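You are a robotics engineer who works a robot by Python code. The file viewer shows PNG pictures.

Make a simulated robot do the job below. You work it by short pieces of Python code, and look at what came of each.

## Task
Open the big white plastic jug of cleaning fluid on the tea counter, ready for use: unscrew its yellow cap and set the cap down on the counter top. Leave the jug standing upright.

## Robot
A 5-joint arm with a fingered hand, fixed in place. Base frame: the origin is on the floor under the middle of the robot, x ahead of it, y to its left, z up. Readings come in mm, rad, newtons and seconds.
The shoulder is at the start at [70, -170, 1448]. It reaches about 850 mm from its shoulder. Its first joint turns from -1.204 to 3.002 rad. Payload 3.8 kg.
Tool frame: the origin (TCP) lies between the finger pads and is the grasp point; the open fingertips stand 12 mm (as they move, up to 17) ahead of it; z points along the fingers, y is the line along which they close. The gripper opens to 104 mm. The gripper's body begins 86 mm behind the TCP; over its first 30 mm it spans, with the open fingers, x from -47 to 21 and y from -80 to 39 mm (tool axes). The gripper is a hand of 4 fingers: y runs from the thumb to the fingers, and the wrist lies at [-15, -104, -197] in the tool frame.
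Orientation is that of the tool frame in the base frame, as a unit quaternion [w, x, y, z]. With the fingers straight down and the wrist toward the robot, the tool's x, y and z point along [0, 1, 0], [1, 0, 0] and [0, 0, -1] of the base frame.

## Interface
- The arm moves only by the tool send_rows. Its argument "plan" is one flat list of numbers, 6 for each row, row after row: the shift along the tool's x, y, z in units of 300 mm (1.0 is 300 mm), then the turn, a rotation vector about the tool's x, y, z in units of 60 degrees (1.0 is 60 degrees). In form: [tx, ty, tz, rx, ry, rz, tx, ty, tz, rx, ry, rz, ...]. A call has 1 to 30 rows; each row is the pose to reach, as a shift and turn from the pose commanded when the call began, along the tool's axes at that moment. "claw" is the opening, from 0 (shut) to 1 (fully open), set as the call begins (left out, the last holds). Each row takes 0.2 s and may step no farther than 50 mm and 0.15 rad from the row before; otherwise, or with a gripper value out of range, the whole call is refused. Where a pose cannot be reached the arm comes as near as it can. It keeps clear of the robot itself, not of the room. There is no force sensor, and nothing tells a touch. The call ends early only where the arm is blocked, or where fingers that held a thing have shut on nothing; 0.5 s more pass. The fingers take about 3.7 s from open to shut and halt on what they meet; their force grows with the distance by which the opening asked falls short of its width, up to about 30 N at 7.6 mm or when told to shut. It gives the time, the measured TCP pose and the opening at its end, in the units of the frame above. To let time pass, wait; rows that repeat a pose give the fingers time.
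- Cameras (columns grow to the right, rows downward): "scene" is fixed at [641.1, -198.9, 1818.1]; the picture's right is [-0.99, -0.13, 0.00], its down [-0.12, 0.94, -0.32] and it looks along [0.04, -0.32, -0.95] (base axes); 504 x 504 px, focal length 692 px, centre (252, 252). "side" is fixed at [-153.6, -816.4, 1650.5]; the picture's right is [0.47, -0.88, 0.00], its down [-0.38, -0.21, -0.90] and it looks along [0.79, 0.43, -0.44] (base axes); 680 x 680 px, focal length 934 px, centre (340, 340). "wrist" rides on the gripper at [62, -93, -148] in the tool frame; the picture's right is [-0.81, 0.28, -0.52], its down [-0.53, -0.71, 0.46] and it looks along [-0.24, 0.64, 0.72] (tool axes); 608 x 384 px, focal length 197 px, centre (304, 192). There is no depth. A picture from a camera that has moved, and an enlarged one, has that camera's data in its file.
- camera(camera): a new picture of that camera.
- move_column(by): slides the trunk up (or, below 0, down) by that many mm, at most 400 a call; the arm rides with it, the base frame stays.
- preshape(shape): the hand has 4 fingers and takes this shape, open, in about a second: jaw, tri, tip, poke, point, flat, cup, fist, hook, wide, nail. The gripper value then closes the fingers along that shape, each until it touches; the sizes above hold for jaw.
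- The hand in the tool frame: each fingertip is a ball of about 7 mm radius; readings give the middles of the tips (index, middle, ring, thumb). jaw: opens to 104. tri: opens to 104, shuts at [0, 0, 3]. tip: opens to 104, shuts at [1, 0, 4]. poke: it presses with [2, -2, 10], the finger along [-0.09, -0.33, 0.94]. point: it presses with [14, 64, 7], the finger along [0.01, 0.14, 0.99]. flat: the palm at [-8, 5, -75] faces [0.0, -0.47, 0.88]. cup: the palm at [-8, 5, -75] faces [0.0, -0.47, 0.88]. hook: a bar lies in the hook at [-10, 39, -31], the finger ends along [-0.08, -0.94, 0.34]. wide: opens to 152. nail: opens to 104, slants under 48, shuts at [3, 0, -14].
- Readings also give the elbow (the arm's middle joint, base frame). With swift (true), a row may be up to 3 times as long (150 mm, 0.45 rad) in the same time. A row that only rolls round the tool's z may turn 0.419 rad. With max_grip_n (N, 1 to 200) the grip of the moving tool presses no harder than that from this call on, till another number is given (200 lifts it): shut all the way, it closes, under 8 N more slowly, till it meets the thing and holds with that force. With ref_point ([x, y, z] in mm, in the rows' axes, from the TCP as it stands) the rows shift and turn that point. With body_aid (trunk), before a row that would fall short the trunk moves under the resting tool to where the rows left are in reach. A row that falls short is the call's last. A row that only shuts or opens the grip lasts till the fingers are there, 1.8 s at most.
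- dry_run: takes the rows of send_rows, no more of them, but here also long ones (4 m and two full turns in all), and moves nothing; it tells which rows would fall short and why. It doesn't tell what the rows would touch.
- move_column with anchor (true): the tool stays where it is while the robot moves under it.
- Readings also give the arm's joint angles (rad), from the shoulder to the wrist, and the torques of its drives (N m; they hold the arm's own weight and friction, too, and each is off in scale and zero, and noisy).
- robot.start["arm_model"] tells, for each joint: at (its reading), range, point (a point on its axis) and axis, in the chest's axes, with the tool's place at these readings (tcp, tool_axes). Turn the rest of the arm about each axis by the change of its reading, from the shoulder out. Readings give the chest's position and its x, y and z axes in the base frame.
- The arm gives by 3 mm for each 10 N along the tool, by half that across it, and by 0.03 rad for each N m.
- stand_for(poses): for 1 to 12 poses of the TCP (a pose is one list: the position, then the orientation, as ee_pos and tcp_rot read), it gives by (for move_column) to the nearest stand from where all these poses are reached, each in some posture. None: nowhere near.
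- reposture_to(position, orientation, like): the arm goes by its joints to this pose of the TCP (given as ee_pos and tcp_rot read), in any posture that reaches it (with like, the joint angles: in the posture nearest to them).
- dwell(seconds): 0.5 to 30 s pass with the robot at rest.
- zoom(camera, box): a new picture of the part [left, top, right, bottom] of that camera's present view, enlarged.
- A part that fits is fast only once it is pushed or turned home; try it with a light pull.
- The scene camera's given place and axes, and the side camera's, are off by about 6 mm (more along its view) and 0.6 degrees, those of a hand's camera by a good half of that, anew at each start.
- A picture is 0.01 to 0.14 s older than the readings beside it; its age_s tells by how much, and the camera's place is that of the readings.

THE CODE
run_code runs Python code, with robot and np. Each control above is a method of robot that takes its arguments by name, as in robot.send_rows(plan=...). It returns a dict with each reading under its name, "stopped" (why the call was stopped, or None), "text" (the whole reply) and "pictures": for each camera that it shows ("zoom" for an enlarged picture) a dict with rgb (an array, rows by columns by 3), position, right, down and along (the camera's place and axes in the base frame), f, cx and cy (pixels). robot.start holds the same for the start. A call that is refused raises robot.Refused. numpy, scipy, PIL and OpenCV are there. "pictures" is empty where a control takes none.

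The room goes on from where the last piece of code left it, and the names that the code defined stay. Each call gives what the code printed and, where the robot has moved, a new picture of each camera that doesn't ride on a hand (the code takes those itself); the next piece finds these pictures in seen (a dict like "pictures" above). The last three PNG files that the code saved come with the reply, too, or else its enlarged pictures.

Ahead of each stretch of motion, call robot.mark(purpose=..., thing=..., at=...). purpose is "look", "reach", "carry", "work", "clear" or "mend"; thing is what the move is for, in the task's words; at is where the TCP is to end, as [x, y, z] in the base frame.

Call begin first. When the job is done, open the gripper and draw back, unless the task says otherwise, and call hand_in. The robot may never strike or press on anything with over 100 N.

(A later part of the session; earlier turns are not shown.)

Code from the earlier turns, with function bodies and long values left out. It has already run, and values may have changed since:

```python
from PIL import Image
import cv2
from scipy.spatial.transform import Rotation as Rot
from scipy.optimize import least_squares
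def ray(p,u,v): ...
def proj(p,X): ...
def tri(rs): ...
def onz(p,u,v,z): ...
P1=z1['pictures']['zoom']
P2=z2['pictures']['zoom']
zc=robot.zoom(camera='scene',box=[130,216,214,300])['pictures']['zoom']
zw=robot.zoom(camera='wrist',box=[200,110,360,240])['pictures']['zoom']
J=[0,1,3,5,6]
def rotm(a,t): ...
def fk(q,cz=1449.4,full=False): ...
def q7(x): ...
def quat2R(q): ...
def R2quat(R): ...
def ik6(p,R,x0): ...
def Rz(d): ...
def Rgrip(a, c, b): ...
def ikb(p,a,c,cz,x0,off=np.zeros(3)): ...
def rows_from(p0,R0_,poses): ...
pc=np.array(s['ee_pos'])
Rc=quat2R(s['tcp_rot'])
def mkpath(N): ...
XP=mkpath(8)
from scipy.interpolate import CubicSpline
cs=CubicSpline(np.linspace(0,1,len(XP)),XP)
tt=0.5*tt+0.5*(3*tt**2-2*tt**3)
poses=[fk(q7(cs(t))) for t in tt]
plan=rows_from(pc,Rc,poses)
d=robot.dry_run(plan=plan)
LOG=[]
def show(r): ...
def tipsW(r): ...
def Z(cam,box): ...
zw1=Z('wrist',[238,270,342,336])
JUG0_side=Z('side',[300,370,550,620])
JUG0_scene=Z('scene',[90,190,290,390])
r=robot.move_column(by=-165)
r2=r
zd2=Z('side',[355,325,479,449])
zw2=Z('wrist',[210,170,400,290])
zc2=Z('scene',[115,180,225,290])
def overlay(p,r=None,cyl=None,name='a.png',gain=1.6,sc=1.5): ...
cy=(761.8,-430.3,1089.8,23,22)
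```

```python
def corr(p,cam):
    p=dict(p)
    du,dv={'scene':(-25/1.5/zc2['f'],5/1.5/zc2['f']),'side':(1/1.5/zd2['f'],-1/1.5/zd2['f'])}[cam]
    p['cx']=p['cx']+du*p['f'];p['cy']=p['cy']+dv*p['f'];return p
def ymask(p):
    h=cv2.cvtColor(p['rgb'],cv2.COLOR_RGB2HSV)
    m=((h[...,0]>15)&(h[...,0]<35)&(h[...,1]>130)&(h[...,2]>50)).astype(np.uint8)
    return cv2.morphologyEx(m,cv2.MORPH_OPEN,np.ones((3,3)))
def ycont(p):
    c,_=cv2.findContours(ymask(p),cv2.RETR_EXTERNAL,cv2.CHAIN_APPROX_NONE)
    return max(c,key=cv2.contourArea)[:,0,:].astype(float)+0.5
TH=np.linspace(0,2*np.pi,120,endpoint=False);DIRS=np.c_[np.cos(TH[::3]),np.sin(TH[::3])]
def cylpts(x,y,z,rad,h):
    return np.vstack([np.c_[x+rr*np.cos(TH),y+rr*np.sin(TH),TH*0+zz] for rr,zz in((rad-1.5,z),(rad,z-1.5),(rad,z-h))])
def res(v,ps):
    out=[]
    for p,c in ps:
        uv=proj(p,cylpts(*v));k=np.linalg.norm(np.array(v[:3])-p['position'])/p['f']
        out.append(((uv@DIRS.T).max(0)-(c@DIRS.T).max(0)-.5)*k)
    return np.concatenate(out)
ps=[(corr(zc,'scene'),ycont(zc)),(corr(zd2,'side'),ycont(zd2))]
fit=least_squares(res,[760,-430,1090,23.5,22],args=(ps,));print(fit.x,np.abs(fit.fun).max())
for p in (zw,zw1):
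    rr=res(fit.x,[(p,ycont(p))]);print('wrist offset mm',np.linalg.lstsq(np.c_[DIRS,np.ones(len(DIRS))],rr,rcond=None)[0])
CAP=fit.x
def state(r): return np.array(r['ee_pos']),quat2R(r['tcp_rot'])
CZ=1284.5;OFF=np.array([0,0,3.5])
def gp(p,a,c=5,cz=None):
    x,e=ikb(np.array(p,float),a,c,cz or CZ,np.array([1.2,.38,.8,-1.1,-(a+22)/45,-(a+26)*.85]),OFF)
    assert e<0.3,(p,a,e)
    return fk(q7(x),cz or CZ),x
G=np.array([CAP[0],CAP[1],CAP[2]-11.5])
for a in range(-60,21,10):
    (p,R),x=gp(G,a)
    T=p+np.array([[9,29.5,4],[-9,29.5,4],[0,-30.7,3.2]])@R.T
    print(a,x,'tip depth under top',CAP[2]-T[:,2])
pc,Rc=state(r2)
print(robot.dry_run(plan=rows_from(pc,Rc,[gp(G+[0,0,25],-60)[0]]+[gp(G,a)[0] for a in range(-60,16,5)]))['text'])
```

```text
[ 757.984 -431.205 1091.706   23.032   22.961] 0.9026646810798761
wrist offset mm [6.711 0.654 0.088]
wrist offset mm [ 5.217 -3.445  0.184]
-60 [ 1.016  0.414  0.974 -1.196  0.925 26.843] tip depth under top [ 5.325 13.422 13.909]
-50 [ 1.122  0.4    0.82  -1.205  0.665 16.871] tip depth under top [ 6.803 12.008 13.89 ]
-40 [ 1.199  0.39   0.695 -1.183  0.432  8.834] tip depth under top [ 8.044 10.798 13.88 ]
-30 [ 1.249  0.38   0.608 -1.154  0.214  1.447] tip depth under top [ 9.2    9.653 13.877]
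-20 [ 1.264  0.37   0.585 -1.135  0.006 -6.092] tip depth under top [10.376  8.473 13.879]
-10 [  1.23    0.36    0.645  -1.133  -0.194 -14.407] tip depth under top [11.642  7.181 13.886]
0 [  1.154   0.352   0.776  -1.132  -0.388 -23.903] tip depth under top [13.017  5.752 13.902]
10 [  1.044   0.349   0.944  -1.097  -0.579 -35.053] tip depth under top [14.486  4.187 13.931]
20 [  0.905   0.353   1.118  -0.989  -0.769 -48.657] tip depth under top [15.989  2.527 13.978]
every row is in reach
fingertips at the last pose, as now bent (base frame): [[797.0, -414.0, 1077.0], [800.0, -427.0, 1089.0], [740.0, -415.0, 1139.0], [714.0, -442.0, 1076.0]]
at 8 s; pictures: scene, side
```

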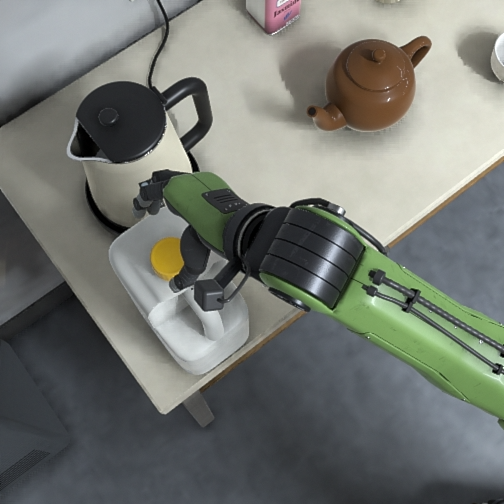

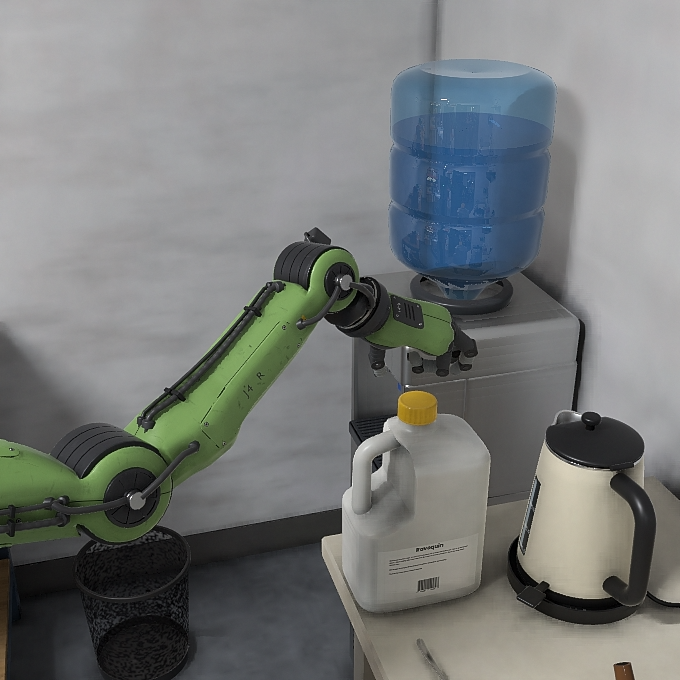

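```python
import re,json
def drytips(shift):
    t=robot.dry_run(plan=[float(v)/300 for v in shift]+[0,0,0])['text']
    return np.array(json.loads(re.search(r'base frame\): (\[\[.*\]\])',t).group(1)))
def cmdpose(r):
    # the pose that rows are counted from, as dry_run tells it
    F=np.array(r['fingertips']);cols=[];mids=[]
    for e in np.eye(3):
        a=drytips(e*500);b=drytips(-e*500);cols.append((a-b).mean(0)/1000);mids.append((a+b)/2)
    U,_,V=np.linalg.svd(np.array(cols).T);R=U@V
    return (np.mean(mids,0)-F@R.T).mean(0),R
CMD=cmdpose(r2);print(CMD[0],state(r2)[0],Rot.from_matrix(CMD[1]@state(r2)[1].T).as_rotvec(),Rot.from_matrix(CMD[1]@poses[-1][1].T).as_rotvec())
def go(poses,**kw):
    global CMD
    plan=rows_from(*CMD,poses)
    d=robot.dry_run(plan=plan)['text']
    assert d.startswith('every'),d
    r=robot.send_rows(plan=plan,**kw);show(r)
    CMD=poses[-1] if r['stopped'] is None else cmdpose(r)
    p,R=state(r);print('  off aim',p-poses[-1][0],Rot.from_matrix(R@poses[-1][1].T).as_rotvec())
    return r
OFF=np.array([0,0.7,3.5]);C=4
G=np.array([CAP[0],CAP[1],CAP[2]-12.3])
robot.mark(purpose='reach',thing='yellow cap of the jug',at=[float(v) for v in gp(G,-57,C)[0][0]])
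r3=go([gp(G+[dx,dx,dz],a,C)[0] for dx,dz,a in((1.5,42,-59),(0,27,-58),(0,14,-57),(0,5,-57),(0,0,-57))],claw=0.62)
def look(r,cyl=None):
    a=corr(Z('side',[360,350,474,464]),'side');b=corr(Z('scene',[120,205,220,305]),'scene');c=Z('wrist',[210,170,400,290])
    overlay(a,r,cyl,'a.png',1.4,1.2);overlay(b,r,cyl,'b.png',1.4,1.3);overlay(c,None,None,'c.png',1.4,1.2)
    return a,b,c
L3=look(r3,CAP);print(tipsW(r3))
```

```text
[ 759.386 -427.195 1134.587] [ 761.  -427.5 1135.9] [ 0.     0.    -0.001] [0.    0.001 0.003]
None t 9.0 pos [756.2, -431.6, 1081.4] gap 65.0 tips [[9.6, 38.9, 4.2], [-8.8, 39.2, 4.2], [-25.2, -6.6, -55.5], [0.6, -40.5, 2.5]] 
  q [1.066, 0.407, 0.0, 0.904, 0.0, -1.213, 0.838] tau [19.81, 2.8, 0.92, 4.51, -0.04, 0.83, -0.02] chest [0.2, 0.2, 1284.5] model err [-0.415 -0.746 -1.661] [-0.     0.002 -0.   ]
  off aim [-0.136 -0.425 -1.171] [-0.001 -0.001  0.   ]
[[ 786.125 -458.44  1084.065]
 [ 772.363 -468.347 1076.915]
 [ 713.368 -448.053 1122.064]
 [ 735.56  -397.012 1076.444]]
at 9 s; pictures: scene, side, a.png, b.png, c.png
```

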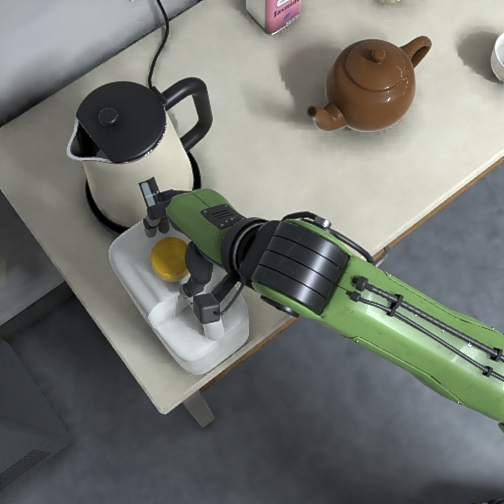

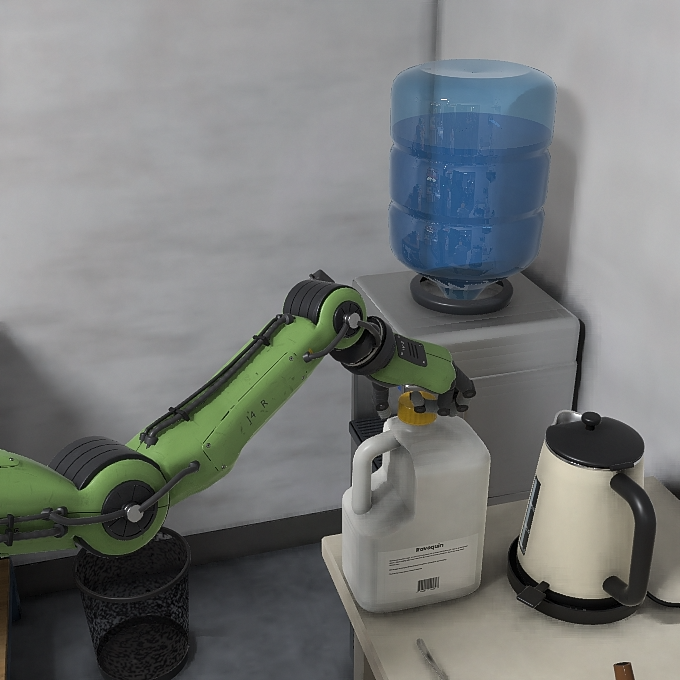

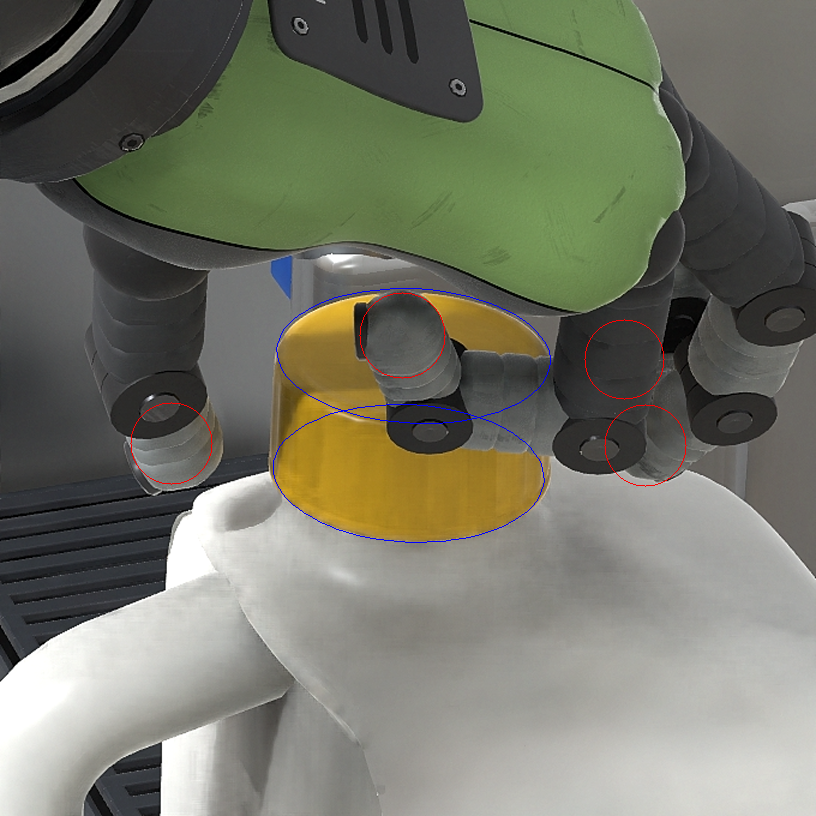

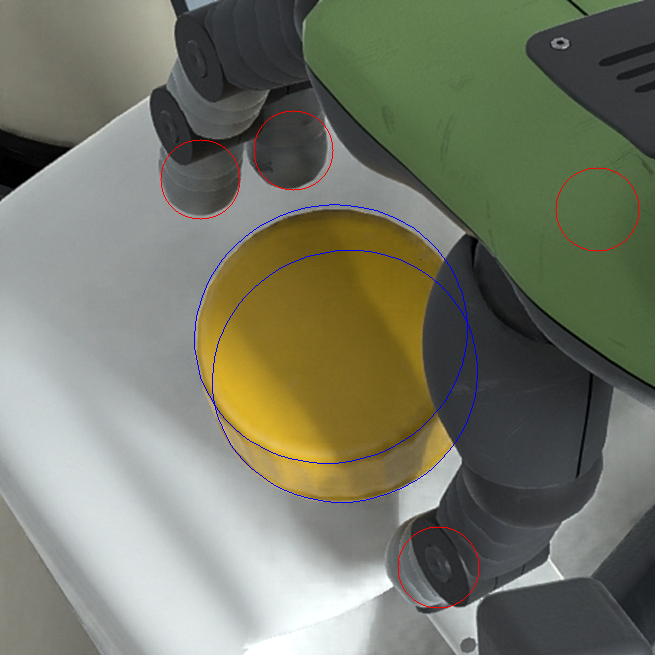

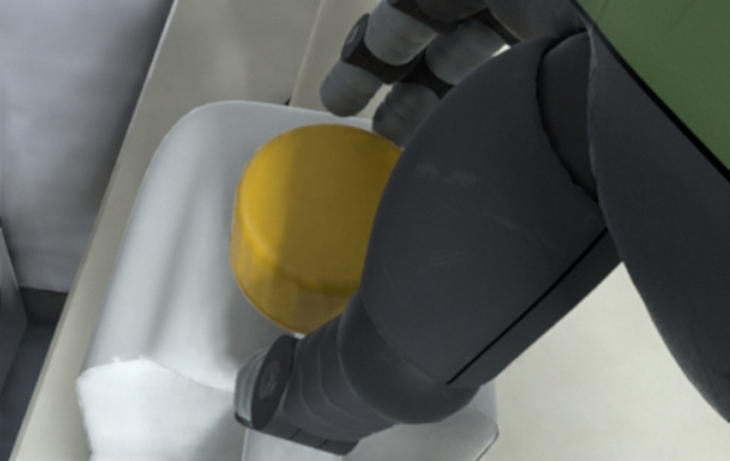

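```python
r4=go([CMD],claw=0.0)
L4=look(r4,CAP);print(tipsW(r4), np.linalg.norm(tipsW(r4)[:,:2]-CAP[:2],axis=1));print(r4['text'])
```

```text
None t 10.9 pos [756.6, -431.5, 1081.7] gap 34.7 tips [[8.4, 25.6, 2.7], [-10.0, 25.3, 3.8], [-25.1, -6.9, -61.1], [-0.4, -28.4, 2.6]] 
  q [1.07, 0.407, 0.0, 0.899, 0.0, -1.213, 0.836] tau [19.61, 2.08, 0.82, 4.31, -0.05, 0.75, 0.0] chest [0.2, 0.1, 1284.5] model err [-0.286 -0.385 -2.009] [ 0.001  0.003 -0.   ]
  off aim [ 0.264 -0.325 -0.871] [0.    0.001 0.001]
[[ 777.86  -448.075 1084.251]
 [ 764.156 -457.302 1076.069]
 [ 711.765 -448.613 1127.611]
 [ 741.792 -407.544 1077.195]] [26.07  26.817 49.388 28.671]
time: 10.9
ee_pos: [756.6, -431.5, 1081.7]
tcp_rot: [-0.024, 0.937, 0.285, 0.2]
finger_gap: 34.7
shape: tri
fingertips: [[8.4, 25.6, 2.7], [-10.0, 25.3, 3.8], [-25.1, -6.9, -61.1], [-0.4, -28.4, 2.6]]
joint angles: [1.07, 0.407, 0.0, 0.899, 0.0, -1.213, 0.836]
joint torques: [19.61, 2.08, 0.82, 4.31, -0.05, 0.75, 0.0]
elbow: [356.9, -300.0, 1162.1]
joints allow a turn about the tool's z of: [0.0, 0.0]
trunk travel left (down, up): [-736.0, 204.0]
chest position: [0.2, 0.1, 1284.5]
chest axes: [[1.0, 0.0, -0.0001], [0.0, 1.0, 0.0004], [0.0001, -0.0004, 1.0]]
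at 11 s; pictures: scene, side, a.png, b.png, c.png
```

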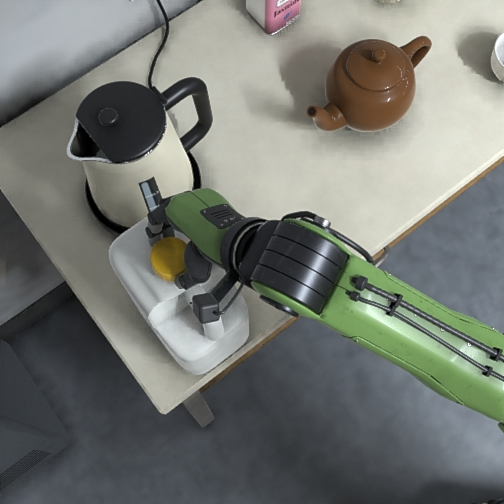

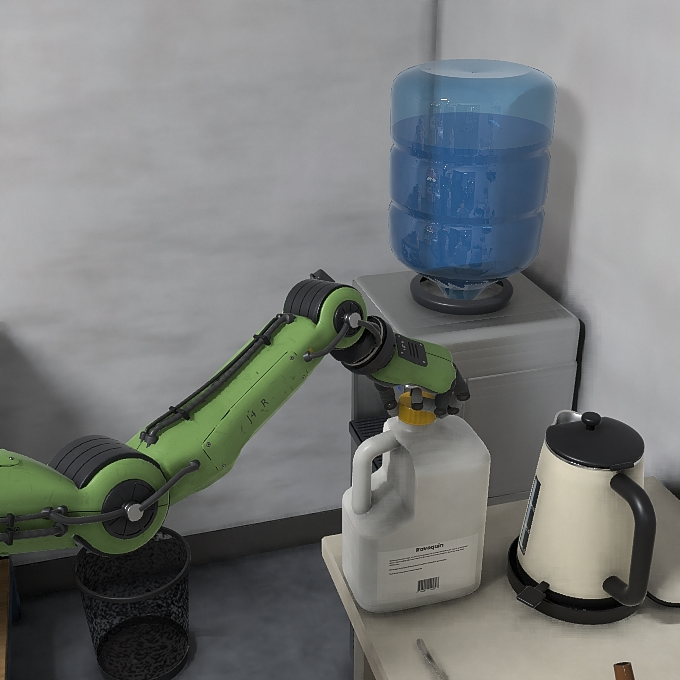

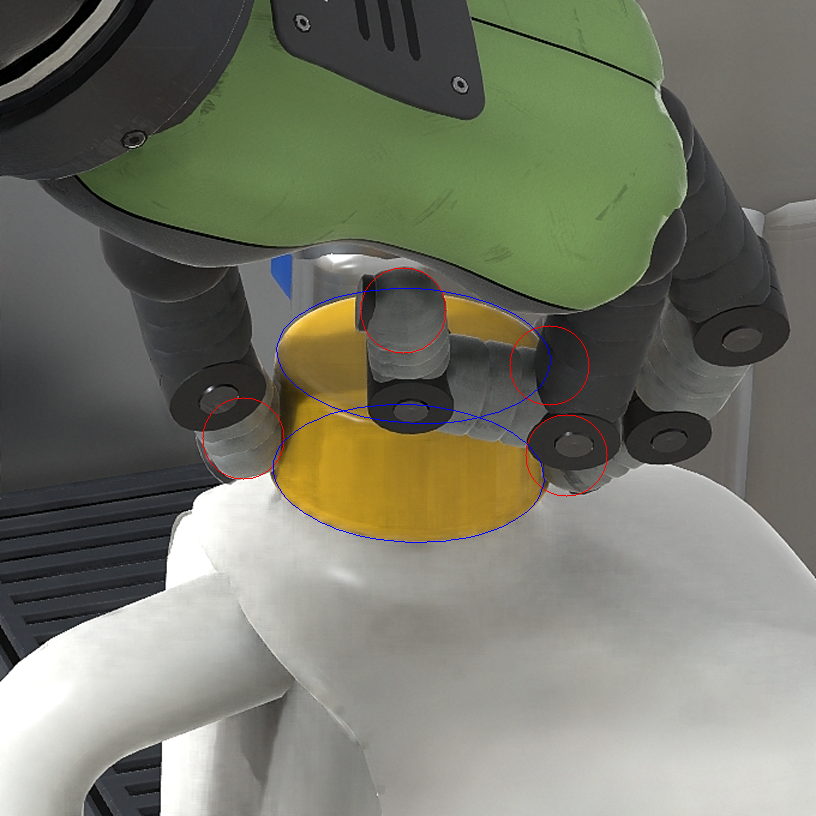

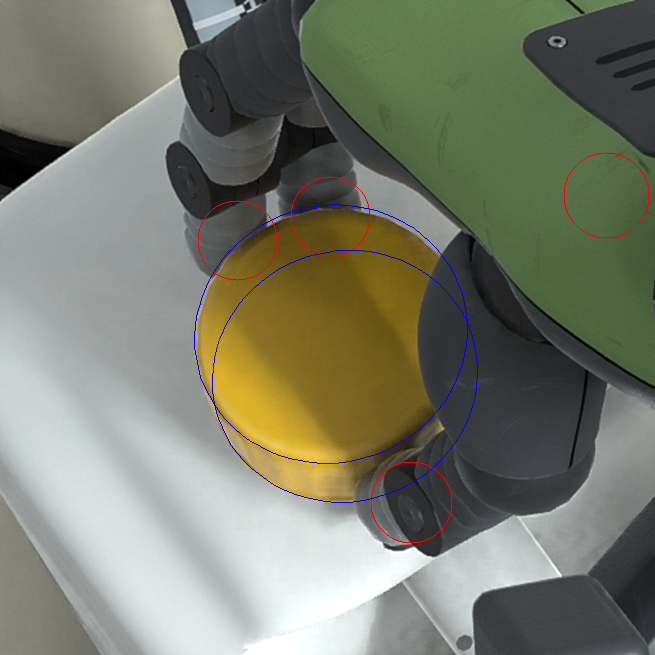

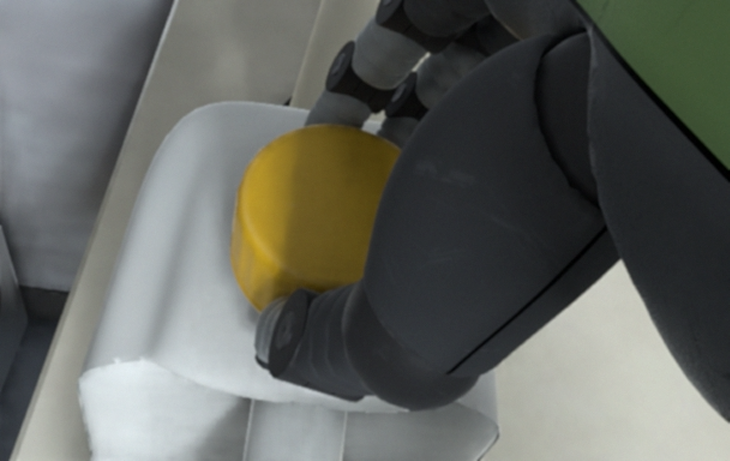

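```python
def jugshift():
    a=Z('side',[300,370,550,620]);b=Z('scene',[90,190,290,390]);out={}
    for n,(p0,p1,box) in dict(label=(JUG0_side,a,(300,460,410,505)),barcode=(JUG0_side,a,(305,555,395,612)),handle=(JUG0_side,a,(125,320,215,410)),right=(JUG0_side,a,(480,180,540,260)),sc_left=(JUG0_scene,b,(35,115,100,200)),sc_low=(JUG0_scene,b,(215,420,300,475))).items():
        l,t,r_,b_=box;g0=cv2.cvtColor(p0['rgb'],cv2.COLOR_RGB2GRAY);g1=cv2.cvtColor(p1['rgb'],cv2.COLOR_RGB2GRAY)
        m=cv2.matchTemplate(g1,g0[t:b_,l:r_],cv2.TM_CCOEFF_NORMED);_,v,_,loc=cv2.minMaxLoc(m)
        out[n]=(loc[0]-l,loc[1]-t,round(v,2))
    print('jug shift px (0.5 mm each)',out);return a,b
robot.mark(purpose='work',thing='yellow cap of the jug',at=[float(v) for v in gp(G,5,C)[0][0]])
r5=go([gp(G+[0,0,0.3],a,C)[0] for a in (-55,-52,-49,-45,-41,-37,-33)])
L5=look(r5,CAP);print(tipsW(r5), np.linalg.norm(tipsW(r5)[:,:2]-CAP[:2],axis=1));_=jugshift()
def tipang(r):
    d=tipsW(r)[[0,1,3]]-CAP[:3];return np.degrees(np.arctan2(d[:,1],d[:,0]))
print(tipang(r5)-tipang(r4))
```

```text
None t 13.5 pos [756.1, -431.6, 1081.8] gap 33.2 tips [[8.8, 24.1, 3.7], [-9.8, 24.6, 5.7], [-25.4, -4.2, -66.6], [3.0, -28.1, 3.5]] 
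  q [1.25, 0.384, 0.0, 0.611, 0.0, -1.171, 0.291] tau [21.79, 1.67, 0.76, 5.45, -0.08, 1.05, -0.5] chest [1.1, -1.1, 1283.9] model err [-0.026 -0.17  -1.918] [ 0.001 -0.    -0.002]
  off aim [-0.971 -0.719 -1.341] [ 0.007 -0.006 -0.017]
[[ 781.269 -437.658 1080.469]
 [ 771.591 -453.328 1077.153]
 [ 731.945 -451.76  1145.897]
 [ 734.868 -413.366 1076.55 ]] [24.162 25.973 33.174 29.199]
jug shift px (0.5 mm each) {'label': (-277, -305, 0.28), 'barcode': (39, -11, 0.5), 'handle': (25, 38, 0.85), 'right': (-1, -19, 0.9), 'sc_left': (-4, 24, 0.84), 'sc_low': (-187, -373, 0.8)}
[24.833 18.287 17.956]
at 14 s; pictures: scene, side, a.png, b.png, c.png
```

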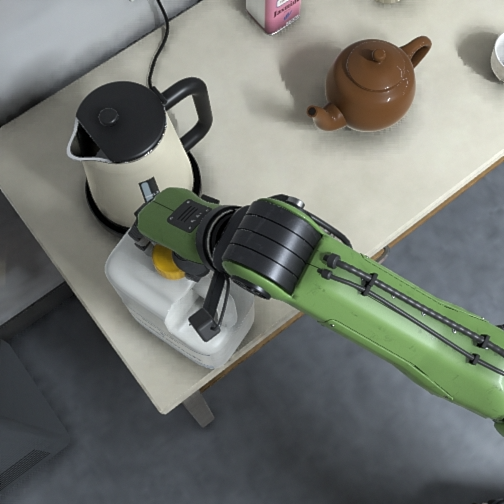

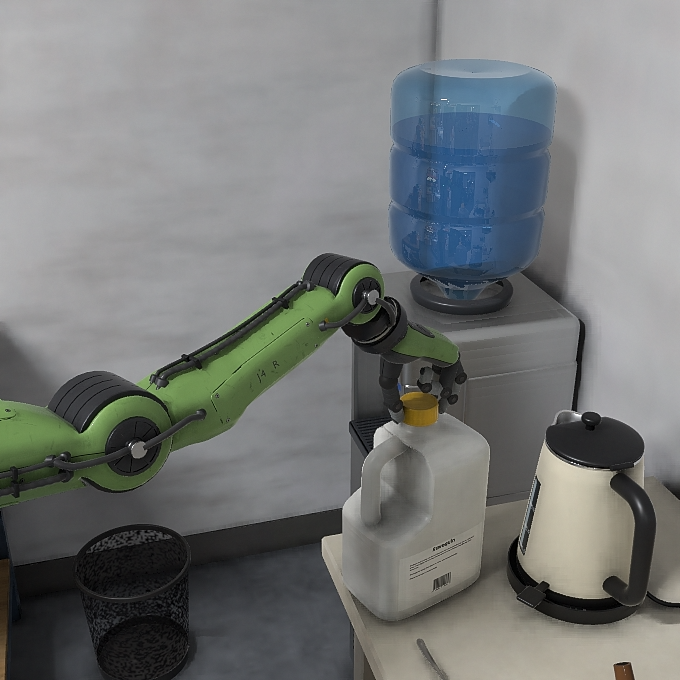

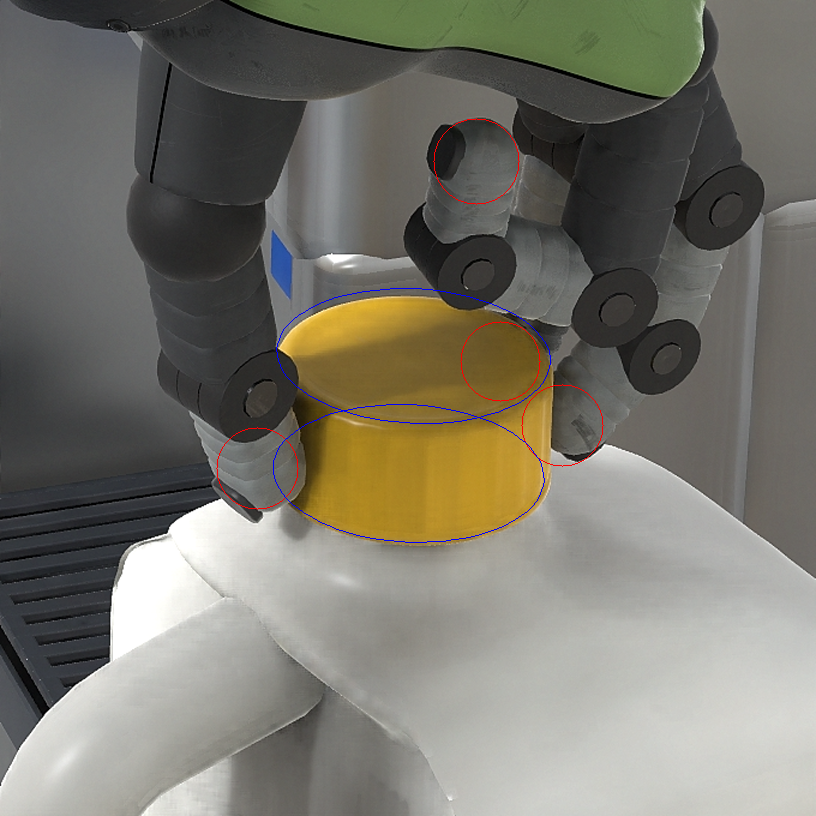

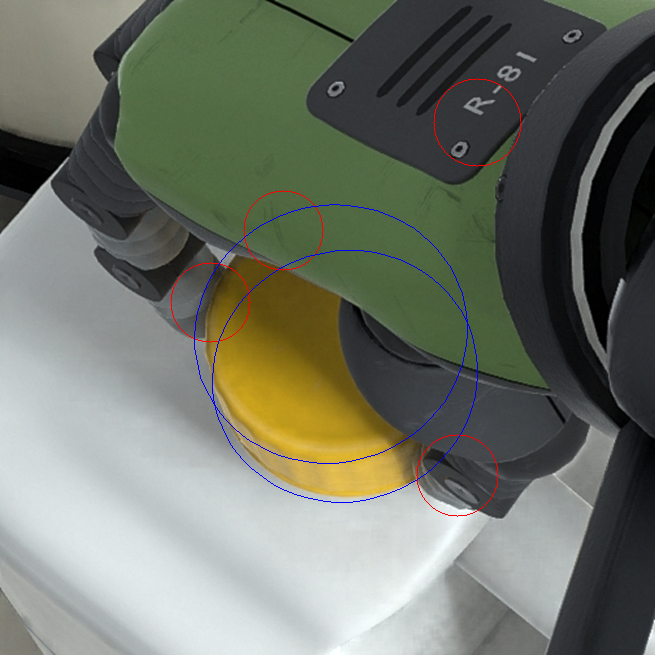

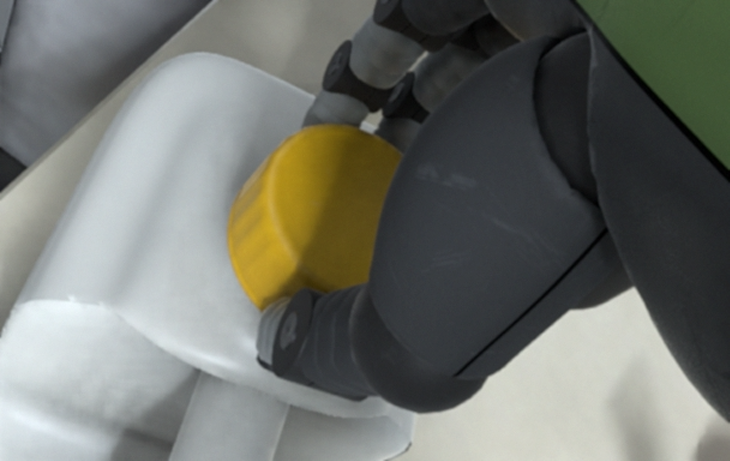

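```python
a=Z('side',[310,400,550,640]);b=Z('scene',[80,180,290,390]);c=robot.camera(camera='wrist')['pictures']['wrist']
overlay(a,None,None,'a.png',1.5,1.3);overlay(b,None,None,'b.png',1.5,1.6);overlay(c,None,None,'c.png',1.2,1.5)
for r in LOG: print(r['joint angles'],r['joint torques'])
print(robot.camera(camera='side')['text'])
```

```text
[-0.925, 2.272, 0.0, 1.51, 0.0, 0.061, 2.272] [14.06, 6.5, 0.79, -3.65, 0.0, -0.34, 0.0]
[1.107, 0.412, 0.0, 0.984, 0.0, -1.278, 0.901] [19.34, 2.73, 0.8, 5.0, -0.05, 0.67, -0.08]
[1.105, 0.412, 0.0, 0.986, 0.0, -1.276, 0.901] [18.68, 2.64, 0.84, 4.31, -0.09, 0.87, 0.05]
[1.066, 0.407, 0.0, 0.904, 0.0, -1.213, 0.838] [19.81, 2.8, 0.92, 4.51, -0.04, 0.83, -0.02]
[1.07, 0.407, 0.0, 0.899, 0.0, -1.213, 0.836] [19.61, 2.08, 0.82, 4.31, -0.05, 0.75, 0.0]
[1.25, 0.384, 0.0, 0.611, 0.0, -1.171, 0.291] [21.79, 1.67, 0.76, 5.45, -0.08, 1.05, -0.5]
taken
at 14 s; pictures: a.png, b.png, c.png
```

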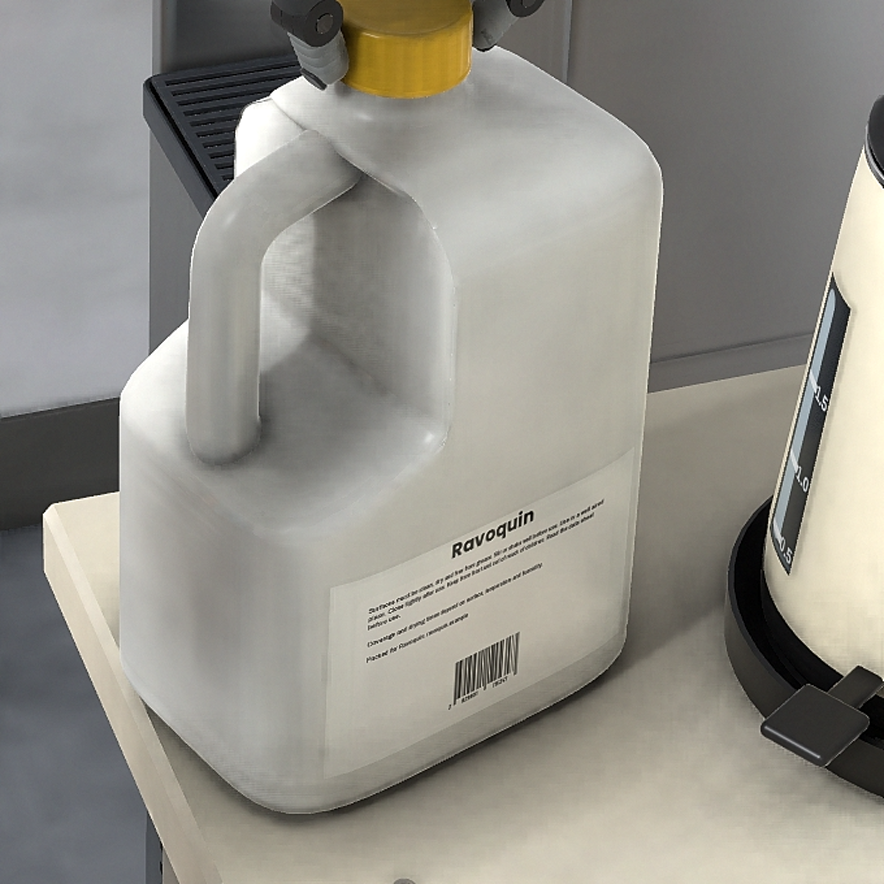

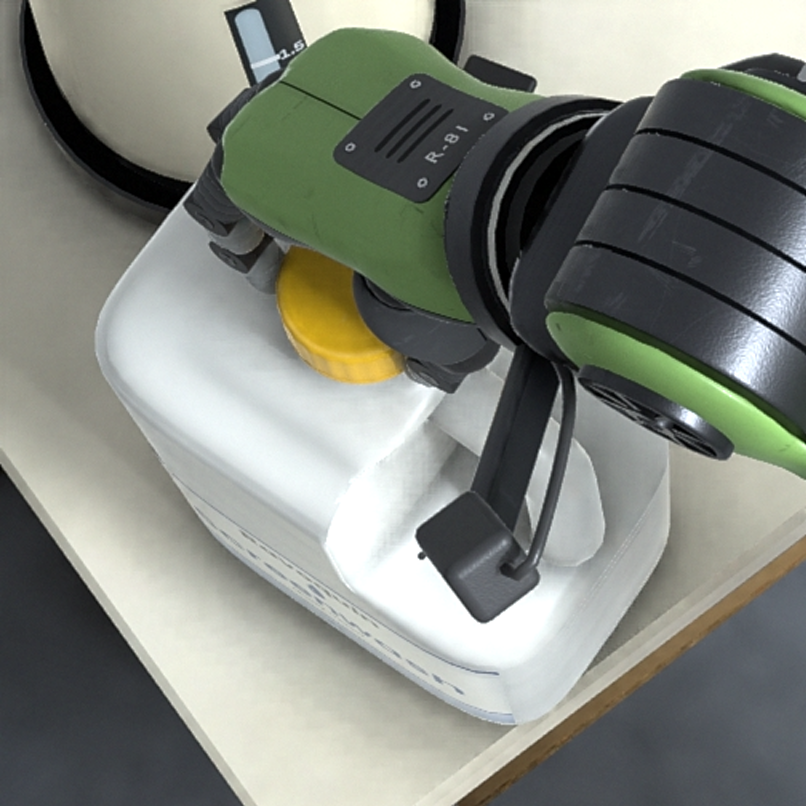

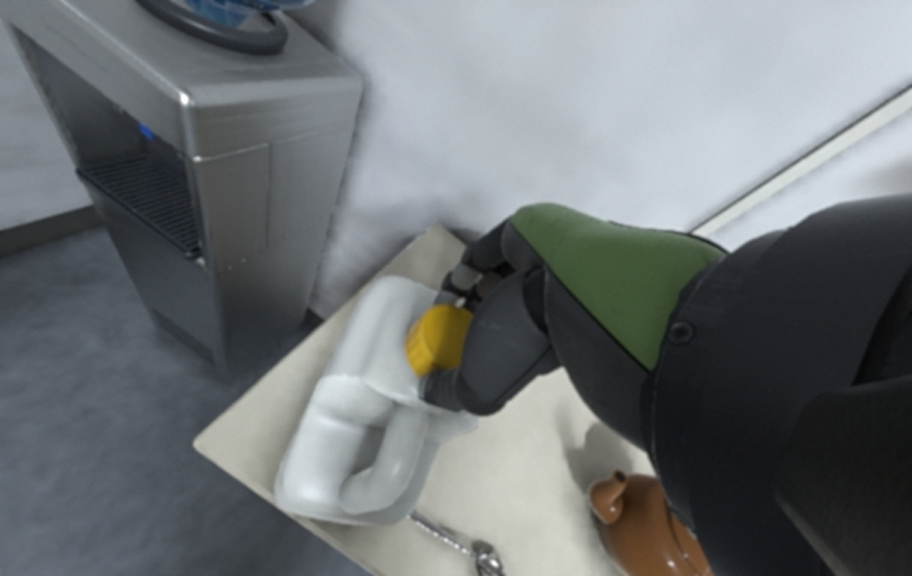

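```python
h0=tri([ray(corr(P1,'scene'),313,360),ray(P2,168,378)]);n1=tri([ray(corr(P1,'scene'),347,210),ray(P2,312,405)]);n2=tri([ray(corr(P1,'scene'),333,178),ray(P2,309,243)])
print(h0,n1,n2)
u=CAP[:2]-h0[0][:2];print('jug axis az',np.degrees(np.arctan2(u[1],u[0])),np.linalg.norm(u));u=np.r_[u/np.linalg.norm(u),0];nrm=np.array([u[1],-u[0],0])
hw=(n1[0]-CAP[:3])@nrm;print('half width',hw)
def onface(p,uu,vv,hw=hw):
    o,d=ray(p,uu,vv);return o+d*((CAP[:3]+nrm*hw-o)@nrm)/(d@nrm)
for q in ((210,495),(209,637),(489,441),(478,583),(210,659),(460,612)):
    X=onface(P2,*q);print(q,X,(X-CAP[:3])@u)
from scipy.ndimage import map_coordinates,gaussian_filter
uu,vv=np.meshgrid(np.arange(215,475,1.0),np.linspace(0,1,130));vv=(497-(uu-210)*.19)+vv*130
XL=np.array([onface(JUG0_side,a_,b_) for a_,b_ in zip(uu.ravel(),vv.ravel())])
def hp(p,sg):
    g=np.log(cv2.cvtColor(p['rgb'],cv2.COLOR_RGB2GRAY).astype(float)+5);return gaussian_filter(g,sg)-gaussian_filter(g,sg*3+2)
def jugpose(p,capxyz,v0):
    v=np.array(v0,float)
    def T(v,X): return (X-CAP[:3])@(Rot.from_rotvec(np.radians([v[0],v[1],0])).as_matrix()@Rz(v[2])).T+CAP[:3]+v[3:6]
    for sg in (6,3,1.5,0.8):
        g0=map_coordinates(hp(JUG0_side,sg),[vv.ravel()-.5,uu.ravel()-.5],order=1);I=hp(p,sg)
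        def f(v):
            q=proj(p,T(v,XL));return np.r_[map_coordinates(I,[q[:,1]-.5,q[:,0]-.5],order=1)-g0,(CAP[:3]+v[3:6]-capxyz)*1.0]
        r=least_squares(f,v,diff_step=None,x_scale=[.2,.2,1,1,1,1]);v=r.x
    print('tilt x,y, yaw (deg), cap shift',v,'resid',np.linalg.norm(r.fun)/np.linalg.norm(g0));return v
cur=Z('side',[300,370,550,620])
for v0 in ([0,0,18,0,0,0],[1.5,-1.5,18,0,0,0],[2,-1,22,0,0,0]): v=jugpose(cur,CAP[:3]+[-1.2,-.7,0],v0)
```

```text
(array([ 708.827, -382.243,  945.213]), [np.float64(0.11305672432456208), np.float64(0.11305672432472406)]) (array([ 701.313, -458.22 ,  961.887]), [np.float64(0.4135196600711343), np.float64(0.413519660071265)]) (array([ 705.302, -450.156, 1041.902]), [np.float64(1.3013792016425967), np.float64(1.3013792016424706)])
jug axis az -44.88609637754895 69.3811101742662
half width 59.13336255537552
(210, 495) [ 667.579 -424.62   922.695] -68.69979314417357
(209, 637) [ 668.302 -425.34   840.659] -67.6795705155933
(489, 441) [ 763.734 -520.393  922.437] 67.01384372118197
(478, 583) [ 763.907 -520.566  839.057] 67.25856109631123
(210, 659) [ 668.82  -425.856  827.332] -66.94801591573425
(460, 612) [ 758.056 -514.738  823.481] 59.00073830832001
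tilt x,y, yaw (deg), cap shift [-0.039 -0.022 17.87  -1.324 -2.275 -0.366] resid 0.3335112561519951
tilt x,y, yaw (deg), cap shift [-0.039 -0.022 17.87  -1.324 -2.275 -0.366] resid 0.3335112561506494
tilt x,y, yaw (deg), cap shift [-0.039 -0.022 17.87  -1.324 -2.275 -0.366] resid 0.33351125615086985
at 14 s; pictures: 060_zoom.png
```

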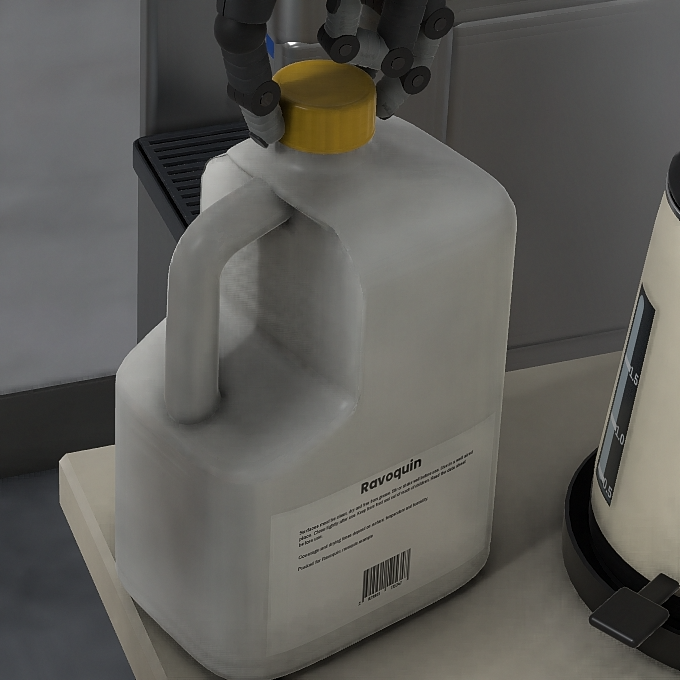

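```python
def jac(r):
    q=np.array(r['joint angles']);p,R=fk(q);M=[]
    for j in J:
        q2=q.copy();q2[j]+=1e-5;p2,R2=fk(q2);M.append(np.r_[(p2-p)/1e-5/1000,Rot.from_matrix(R2@R.T).as_rotvec()/1e-5])
    return np.array(M)
print(jac(r5))
robot.mark(purpose='work',thing='yellow cap of the jug',at=[float(v) for v in gp(G+[0,0,-6],-33,C)[0][0]])
r6=go([gp(G+[0,0,dz],-33,C)[0] for dz in (-2,-4,-6)])
dt=(np.array(r6['joint torques'])-np.array(r5['joint torques']))[J];print('dtau',dt,'Fz',dt/jac(r6)[:,2])
L6=look(r6,CAP);print(tipsW(r6))
v6=jugpose(Z('side',[300,370,550,620]),CAP[:3]+[-1.2,-1.5,0],v)
```

```text
[[ 0.2    0.     0.685 -0.    -1.     0.   ]
 [-0.249 -0.714  0.083 -0.315 -0.    -0.949]
 [ 0.136 -0.001  0.398 -0.355 -0.927  0.118]
 [ 0.179 -0.053  0.121 -0.355 -0.927  0.118]
 [ 0.028  0.022  0.012  0.578 -0.318 -0.752]]
None t 15.0 pos [756.4, -431.5, 1081.2] gap 33.6 tips [[8.8, 24.1, 3.7], [-9.2, 26.9, 5.1], [-25.4, -4.2, -66.6], [-2.7, -27.7, 3.0]] 
  q [1.25, 0.384, 0.0, 0.6, 0.0, -1.155, 0.291] tau [16.62, 1.03, 0.91, 2.6, -0.05, 0.18, -0.52] chest [-1.4, 0.1, 1283.9] model err [-1.078  0.76  -0.074] [ 0.    -0.001  0.003]
  off aim [-0.674 -0.623  4.359] [ 0.006 -0.012 -0.01 ]
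dtau [-5.17 -0.64 -2.85 -0.87 -0.02] Fz [-7.528 -7.705 -7.138 -7.147 -1.599]
[[ 781.612 -437.407 1080.017]
 [ 774.223 -453.925 1077.497]
 [ 732.021 -451.682 1145.206]
 [ 732.244 -418.386 1075.901]]
tilt x,y, yaw (deg), cap shift [-0.031 -0.012 18.106 -1.471 -2.424 -0.256] resid 0.3259314417324066
at 15 s; pictures: scene, side, a.png, b.png, c.png
```

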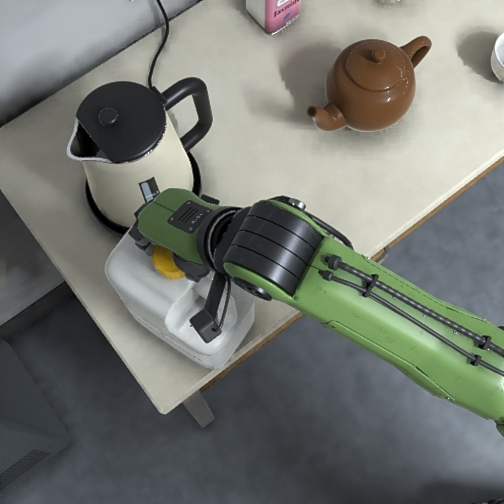

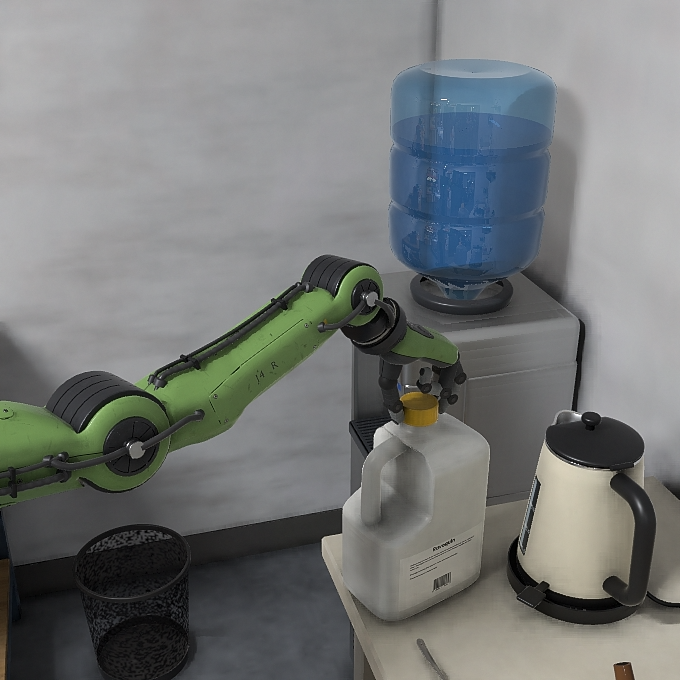

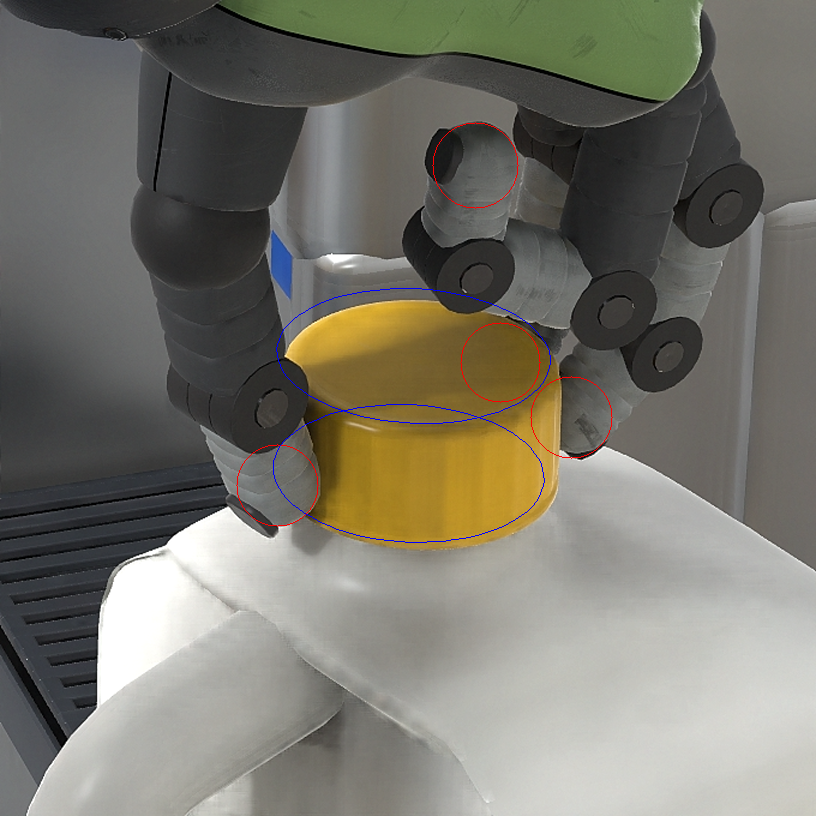

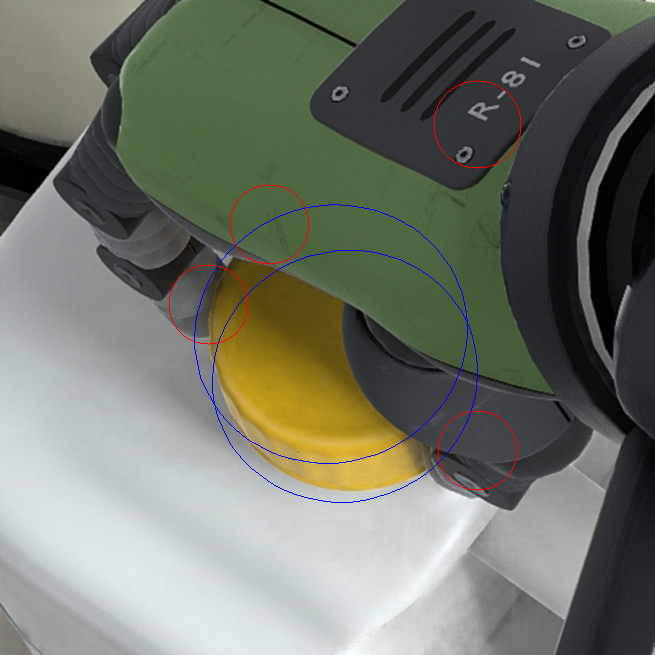

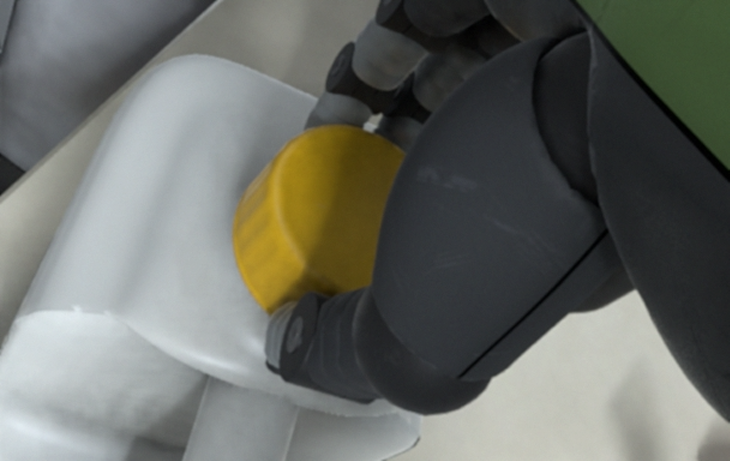

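```python
def capxy(guess=None):
    # fit from the cap's free outline in the scene picture (lower left part) and its side view
    g=np.array(CAP[:2] if guess is None else guess,float)
    p=corr(Z('scene',[120,205,220,305]),'scene');c=ycont(p)
    an=np.radians(np.arange(75,181,7.5));D=np.c_[np.cos(an),np.sin(an)]
    p0=corr(zc,'scene');c0=ycont(zc)
    def rr(v,p,c):
        uv=proj(p,cylpts(v[0],v[1],*CAP[2:]));return ((uv@D.T).max(0)-(c@D.T).max(0)-.5)*775/p['f']
    r=least_squares(lambda v:rr(v,p,c)-rr(CAP,p0,c0),g,loss='soft_l1',f_scale=.2);return r.x
def jugyaw(cxy,yr=(-20,80)):
    p=Z('side',[300,370,550,620]);sg=2
    g0=map_coordinates(hp(JUG0_side,sg),[vv.ravel()-.5,uu.ravel()-.5],order=1);I=hp(p,sg);best=[]
    for y in np.arange(*yr,.5):
        q=proj(p,(XL-CAP[:3])@Rz(y).T+np.r_[cxy,CAP[2]]);g=map_coordinates(I,[q[:,1]-.5,q[:,0]-.5],order=1)
        best.append((np.corrcoef(g,g0)[0,1],y))
    b=max(best);print('coarse',b)
    return jugpose(p,np.r_[cxy,CAP[2]],[0.01,0.01,b[1],*(cxy-CAP[:2]),0.01])
cx6=capxy();print(cx6);v6=jugyaw(cx6)
r=robot.camera(camera='side');print({k:v for k,v in r.items() if k!='pictures'})
Image.fromarray(np.hstack([cur['rgb'],Z('side',[300,370,550,620])['rgb']])).save('a.png')
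```

```text
[ 756.015 -433.486]
coarse (np.float64(0.9602590083723993), np.float64(18.5))
tilt x,y, yaw (deg), cap shift [-0.013 -0.039 18.1   -1.99  -2.652  0.144] resid 0.323109599146398
{'stopped': None, 'text': 'taken', 'taken': ''}
at 15 s; pictures: a.png
```

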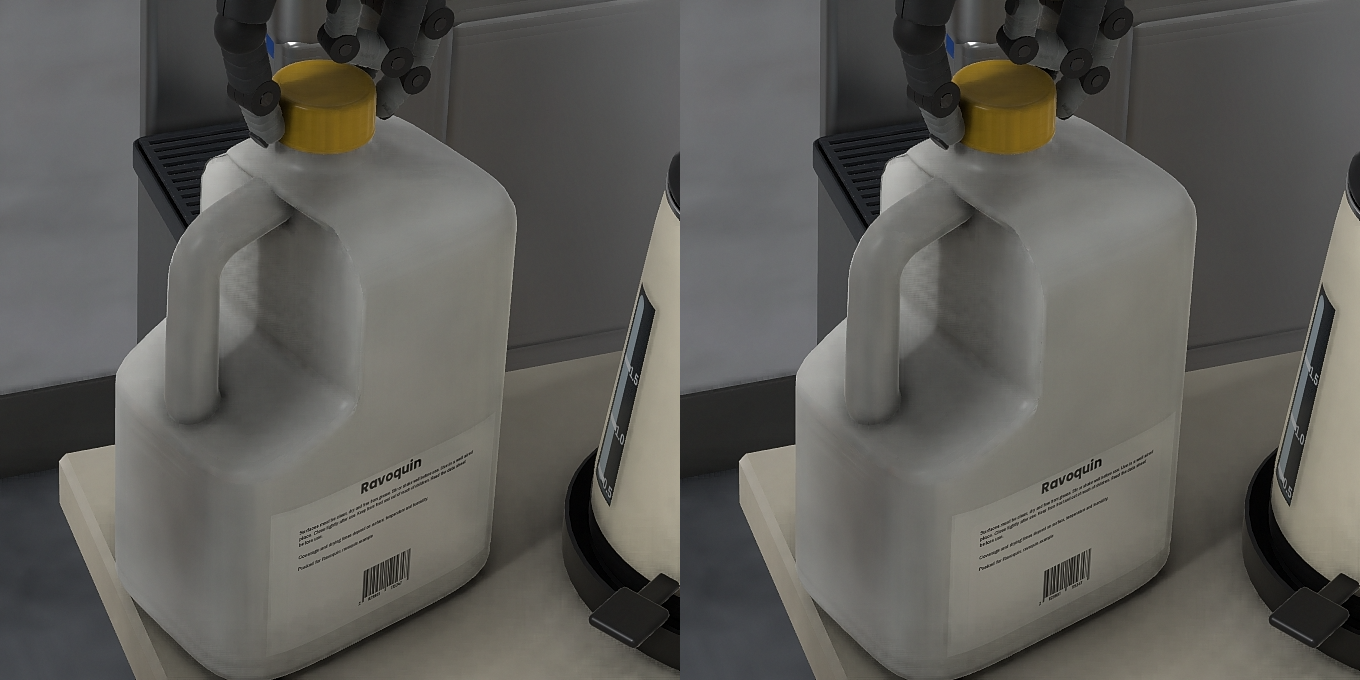

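```python
G=np.array([757.2,-432.2,CAP[2]-12.3])
robot.mark(purpose='work',thing='yellow cap of the jug',at=[float(v) for v in gp(G,-13,C)[0][0]])
r7=go([gp(G+[0,0,dz],a,C)[0] for dz,a in ((-10,-33),(-14,-33),(-17,-33),(-19,-32),(-20,-29),(-20,-25),(-20,-21),(-20,-17),(-20,-13))])
dt=(np.array(r7['joint torques'])-np.array(r5['joint torques']))[J];print('dtau',dt,'Fz',dt/jac(r7)[:,2])
L7=look(r7,None);print(tipsW(r7));print(r7['text'])
v7=jugyaw(capxy())
```

```text
None t 17.4 pos [756.2, -433.1, 1080.9] gap 35.8 tips [[8.0, 27.3, 4.3], [-9.3, 25.1, 5.6], [-25.4, -4.2, -66.6], [10.8, -25.9, 2.3]] 
  q [1.274, 0.365, 0.0, 0.545, 0.0, -1.091, -0.129] tau [7.01, -4.07, 0.8, -1.77, -0.08, -1.27, -0.31] chest [-4.5, 0.3, 1283.7] model err [-4.268  0.332  2.425] [ 0.001 -0.003  0.001]
  off aim [-0.248 -1.81  18.126] [ 0.011 -0.02  -0.009]
dtau [-14.78  -5.74  -7.22  -2.32   0.19] Fz [-21.427 -74.159 -17.977 -19.034  60.476]
[[ 784.774 -432.756 1077.558]
 [ 778.431 -448.952 1079.366]
 [ 743.305 -442.639 1150.478]
 [ 733.869 -417.251 1074.354]]
time: 17.4
ee_pos: [756.2, -433.1, 1080.9]
tcp_rot: [0.093, 0.784, 0.612, -0.048]
finger_gap: 35.8
shape: tri
fingertips: [[8.0, 27.3, 4.3], [-9.3, 25.1, 5.6], [-25.4, -4.2, -66.6], [10.8, -25.9, 2.3]]
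joint angles: [1.274, 0.365, 0.0, 0.545, 0.0, -1.091, -0.129]
joint torques: [7.01, -4.07, 0.8, -1.77, -0.08, -1.27, -0.31]
elbow: [381.8, -289.2, 1220.1]
joints allow a turn about the tool's z of: [0.0, 0.0]
trunk travel left (down, up): [-736.0, 204.0]
chest position: [-4.5, 0.3, 1283.7]
chest axes: [[1.0, 0.0, 0.0035], [0.0, 1.0, -0.0005], [-0.0035, 0.0005, 1.0]]
coarse (np.float64(0.9310390675952253), np.float64(22.5))
tilt x,y, yaw (deg), cap shift [-0.067 -0.084 21.517  0.847 -0.557  0.287] resid 0.36557518161265323
at 17 s; pictures: scene, side, a.png, b.png, c.png
```

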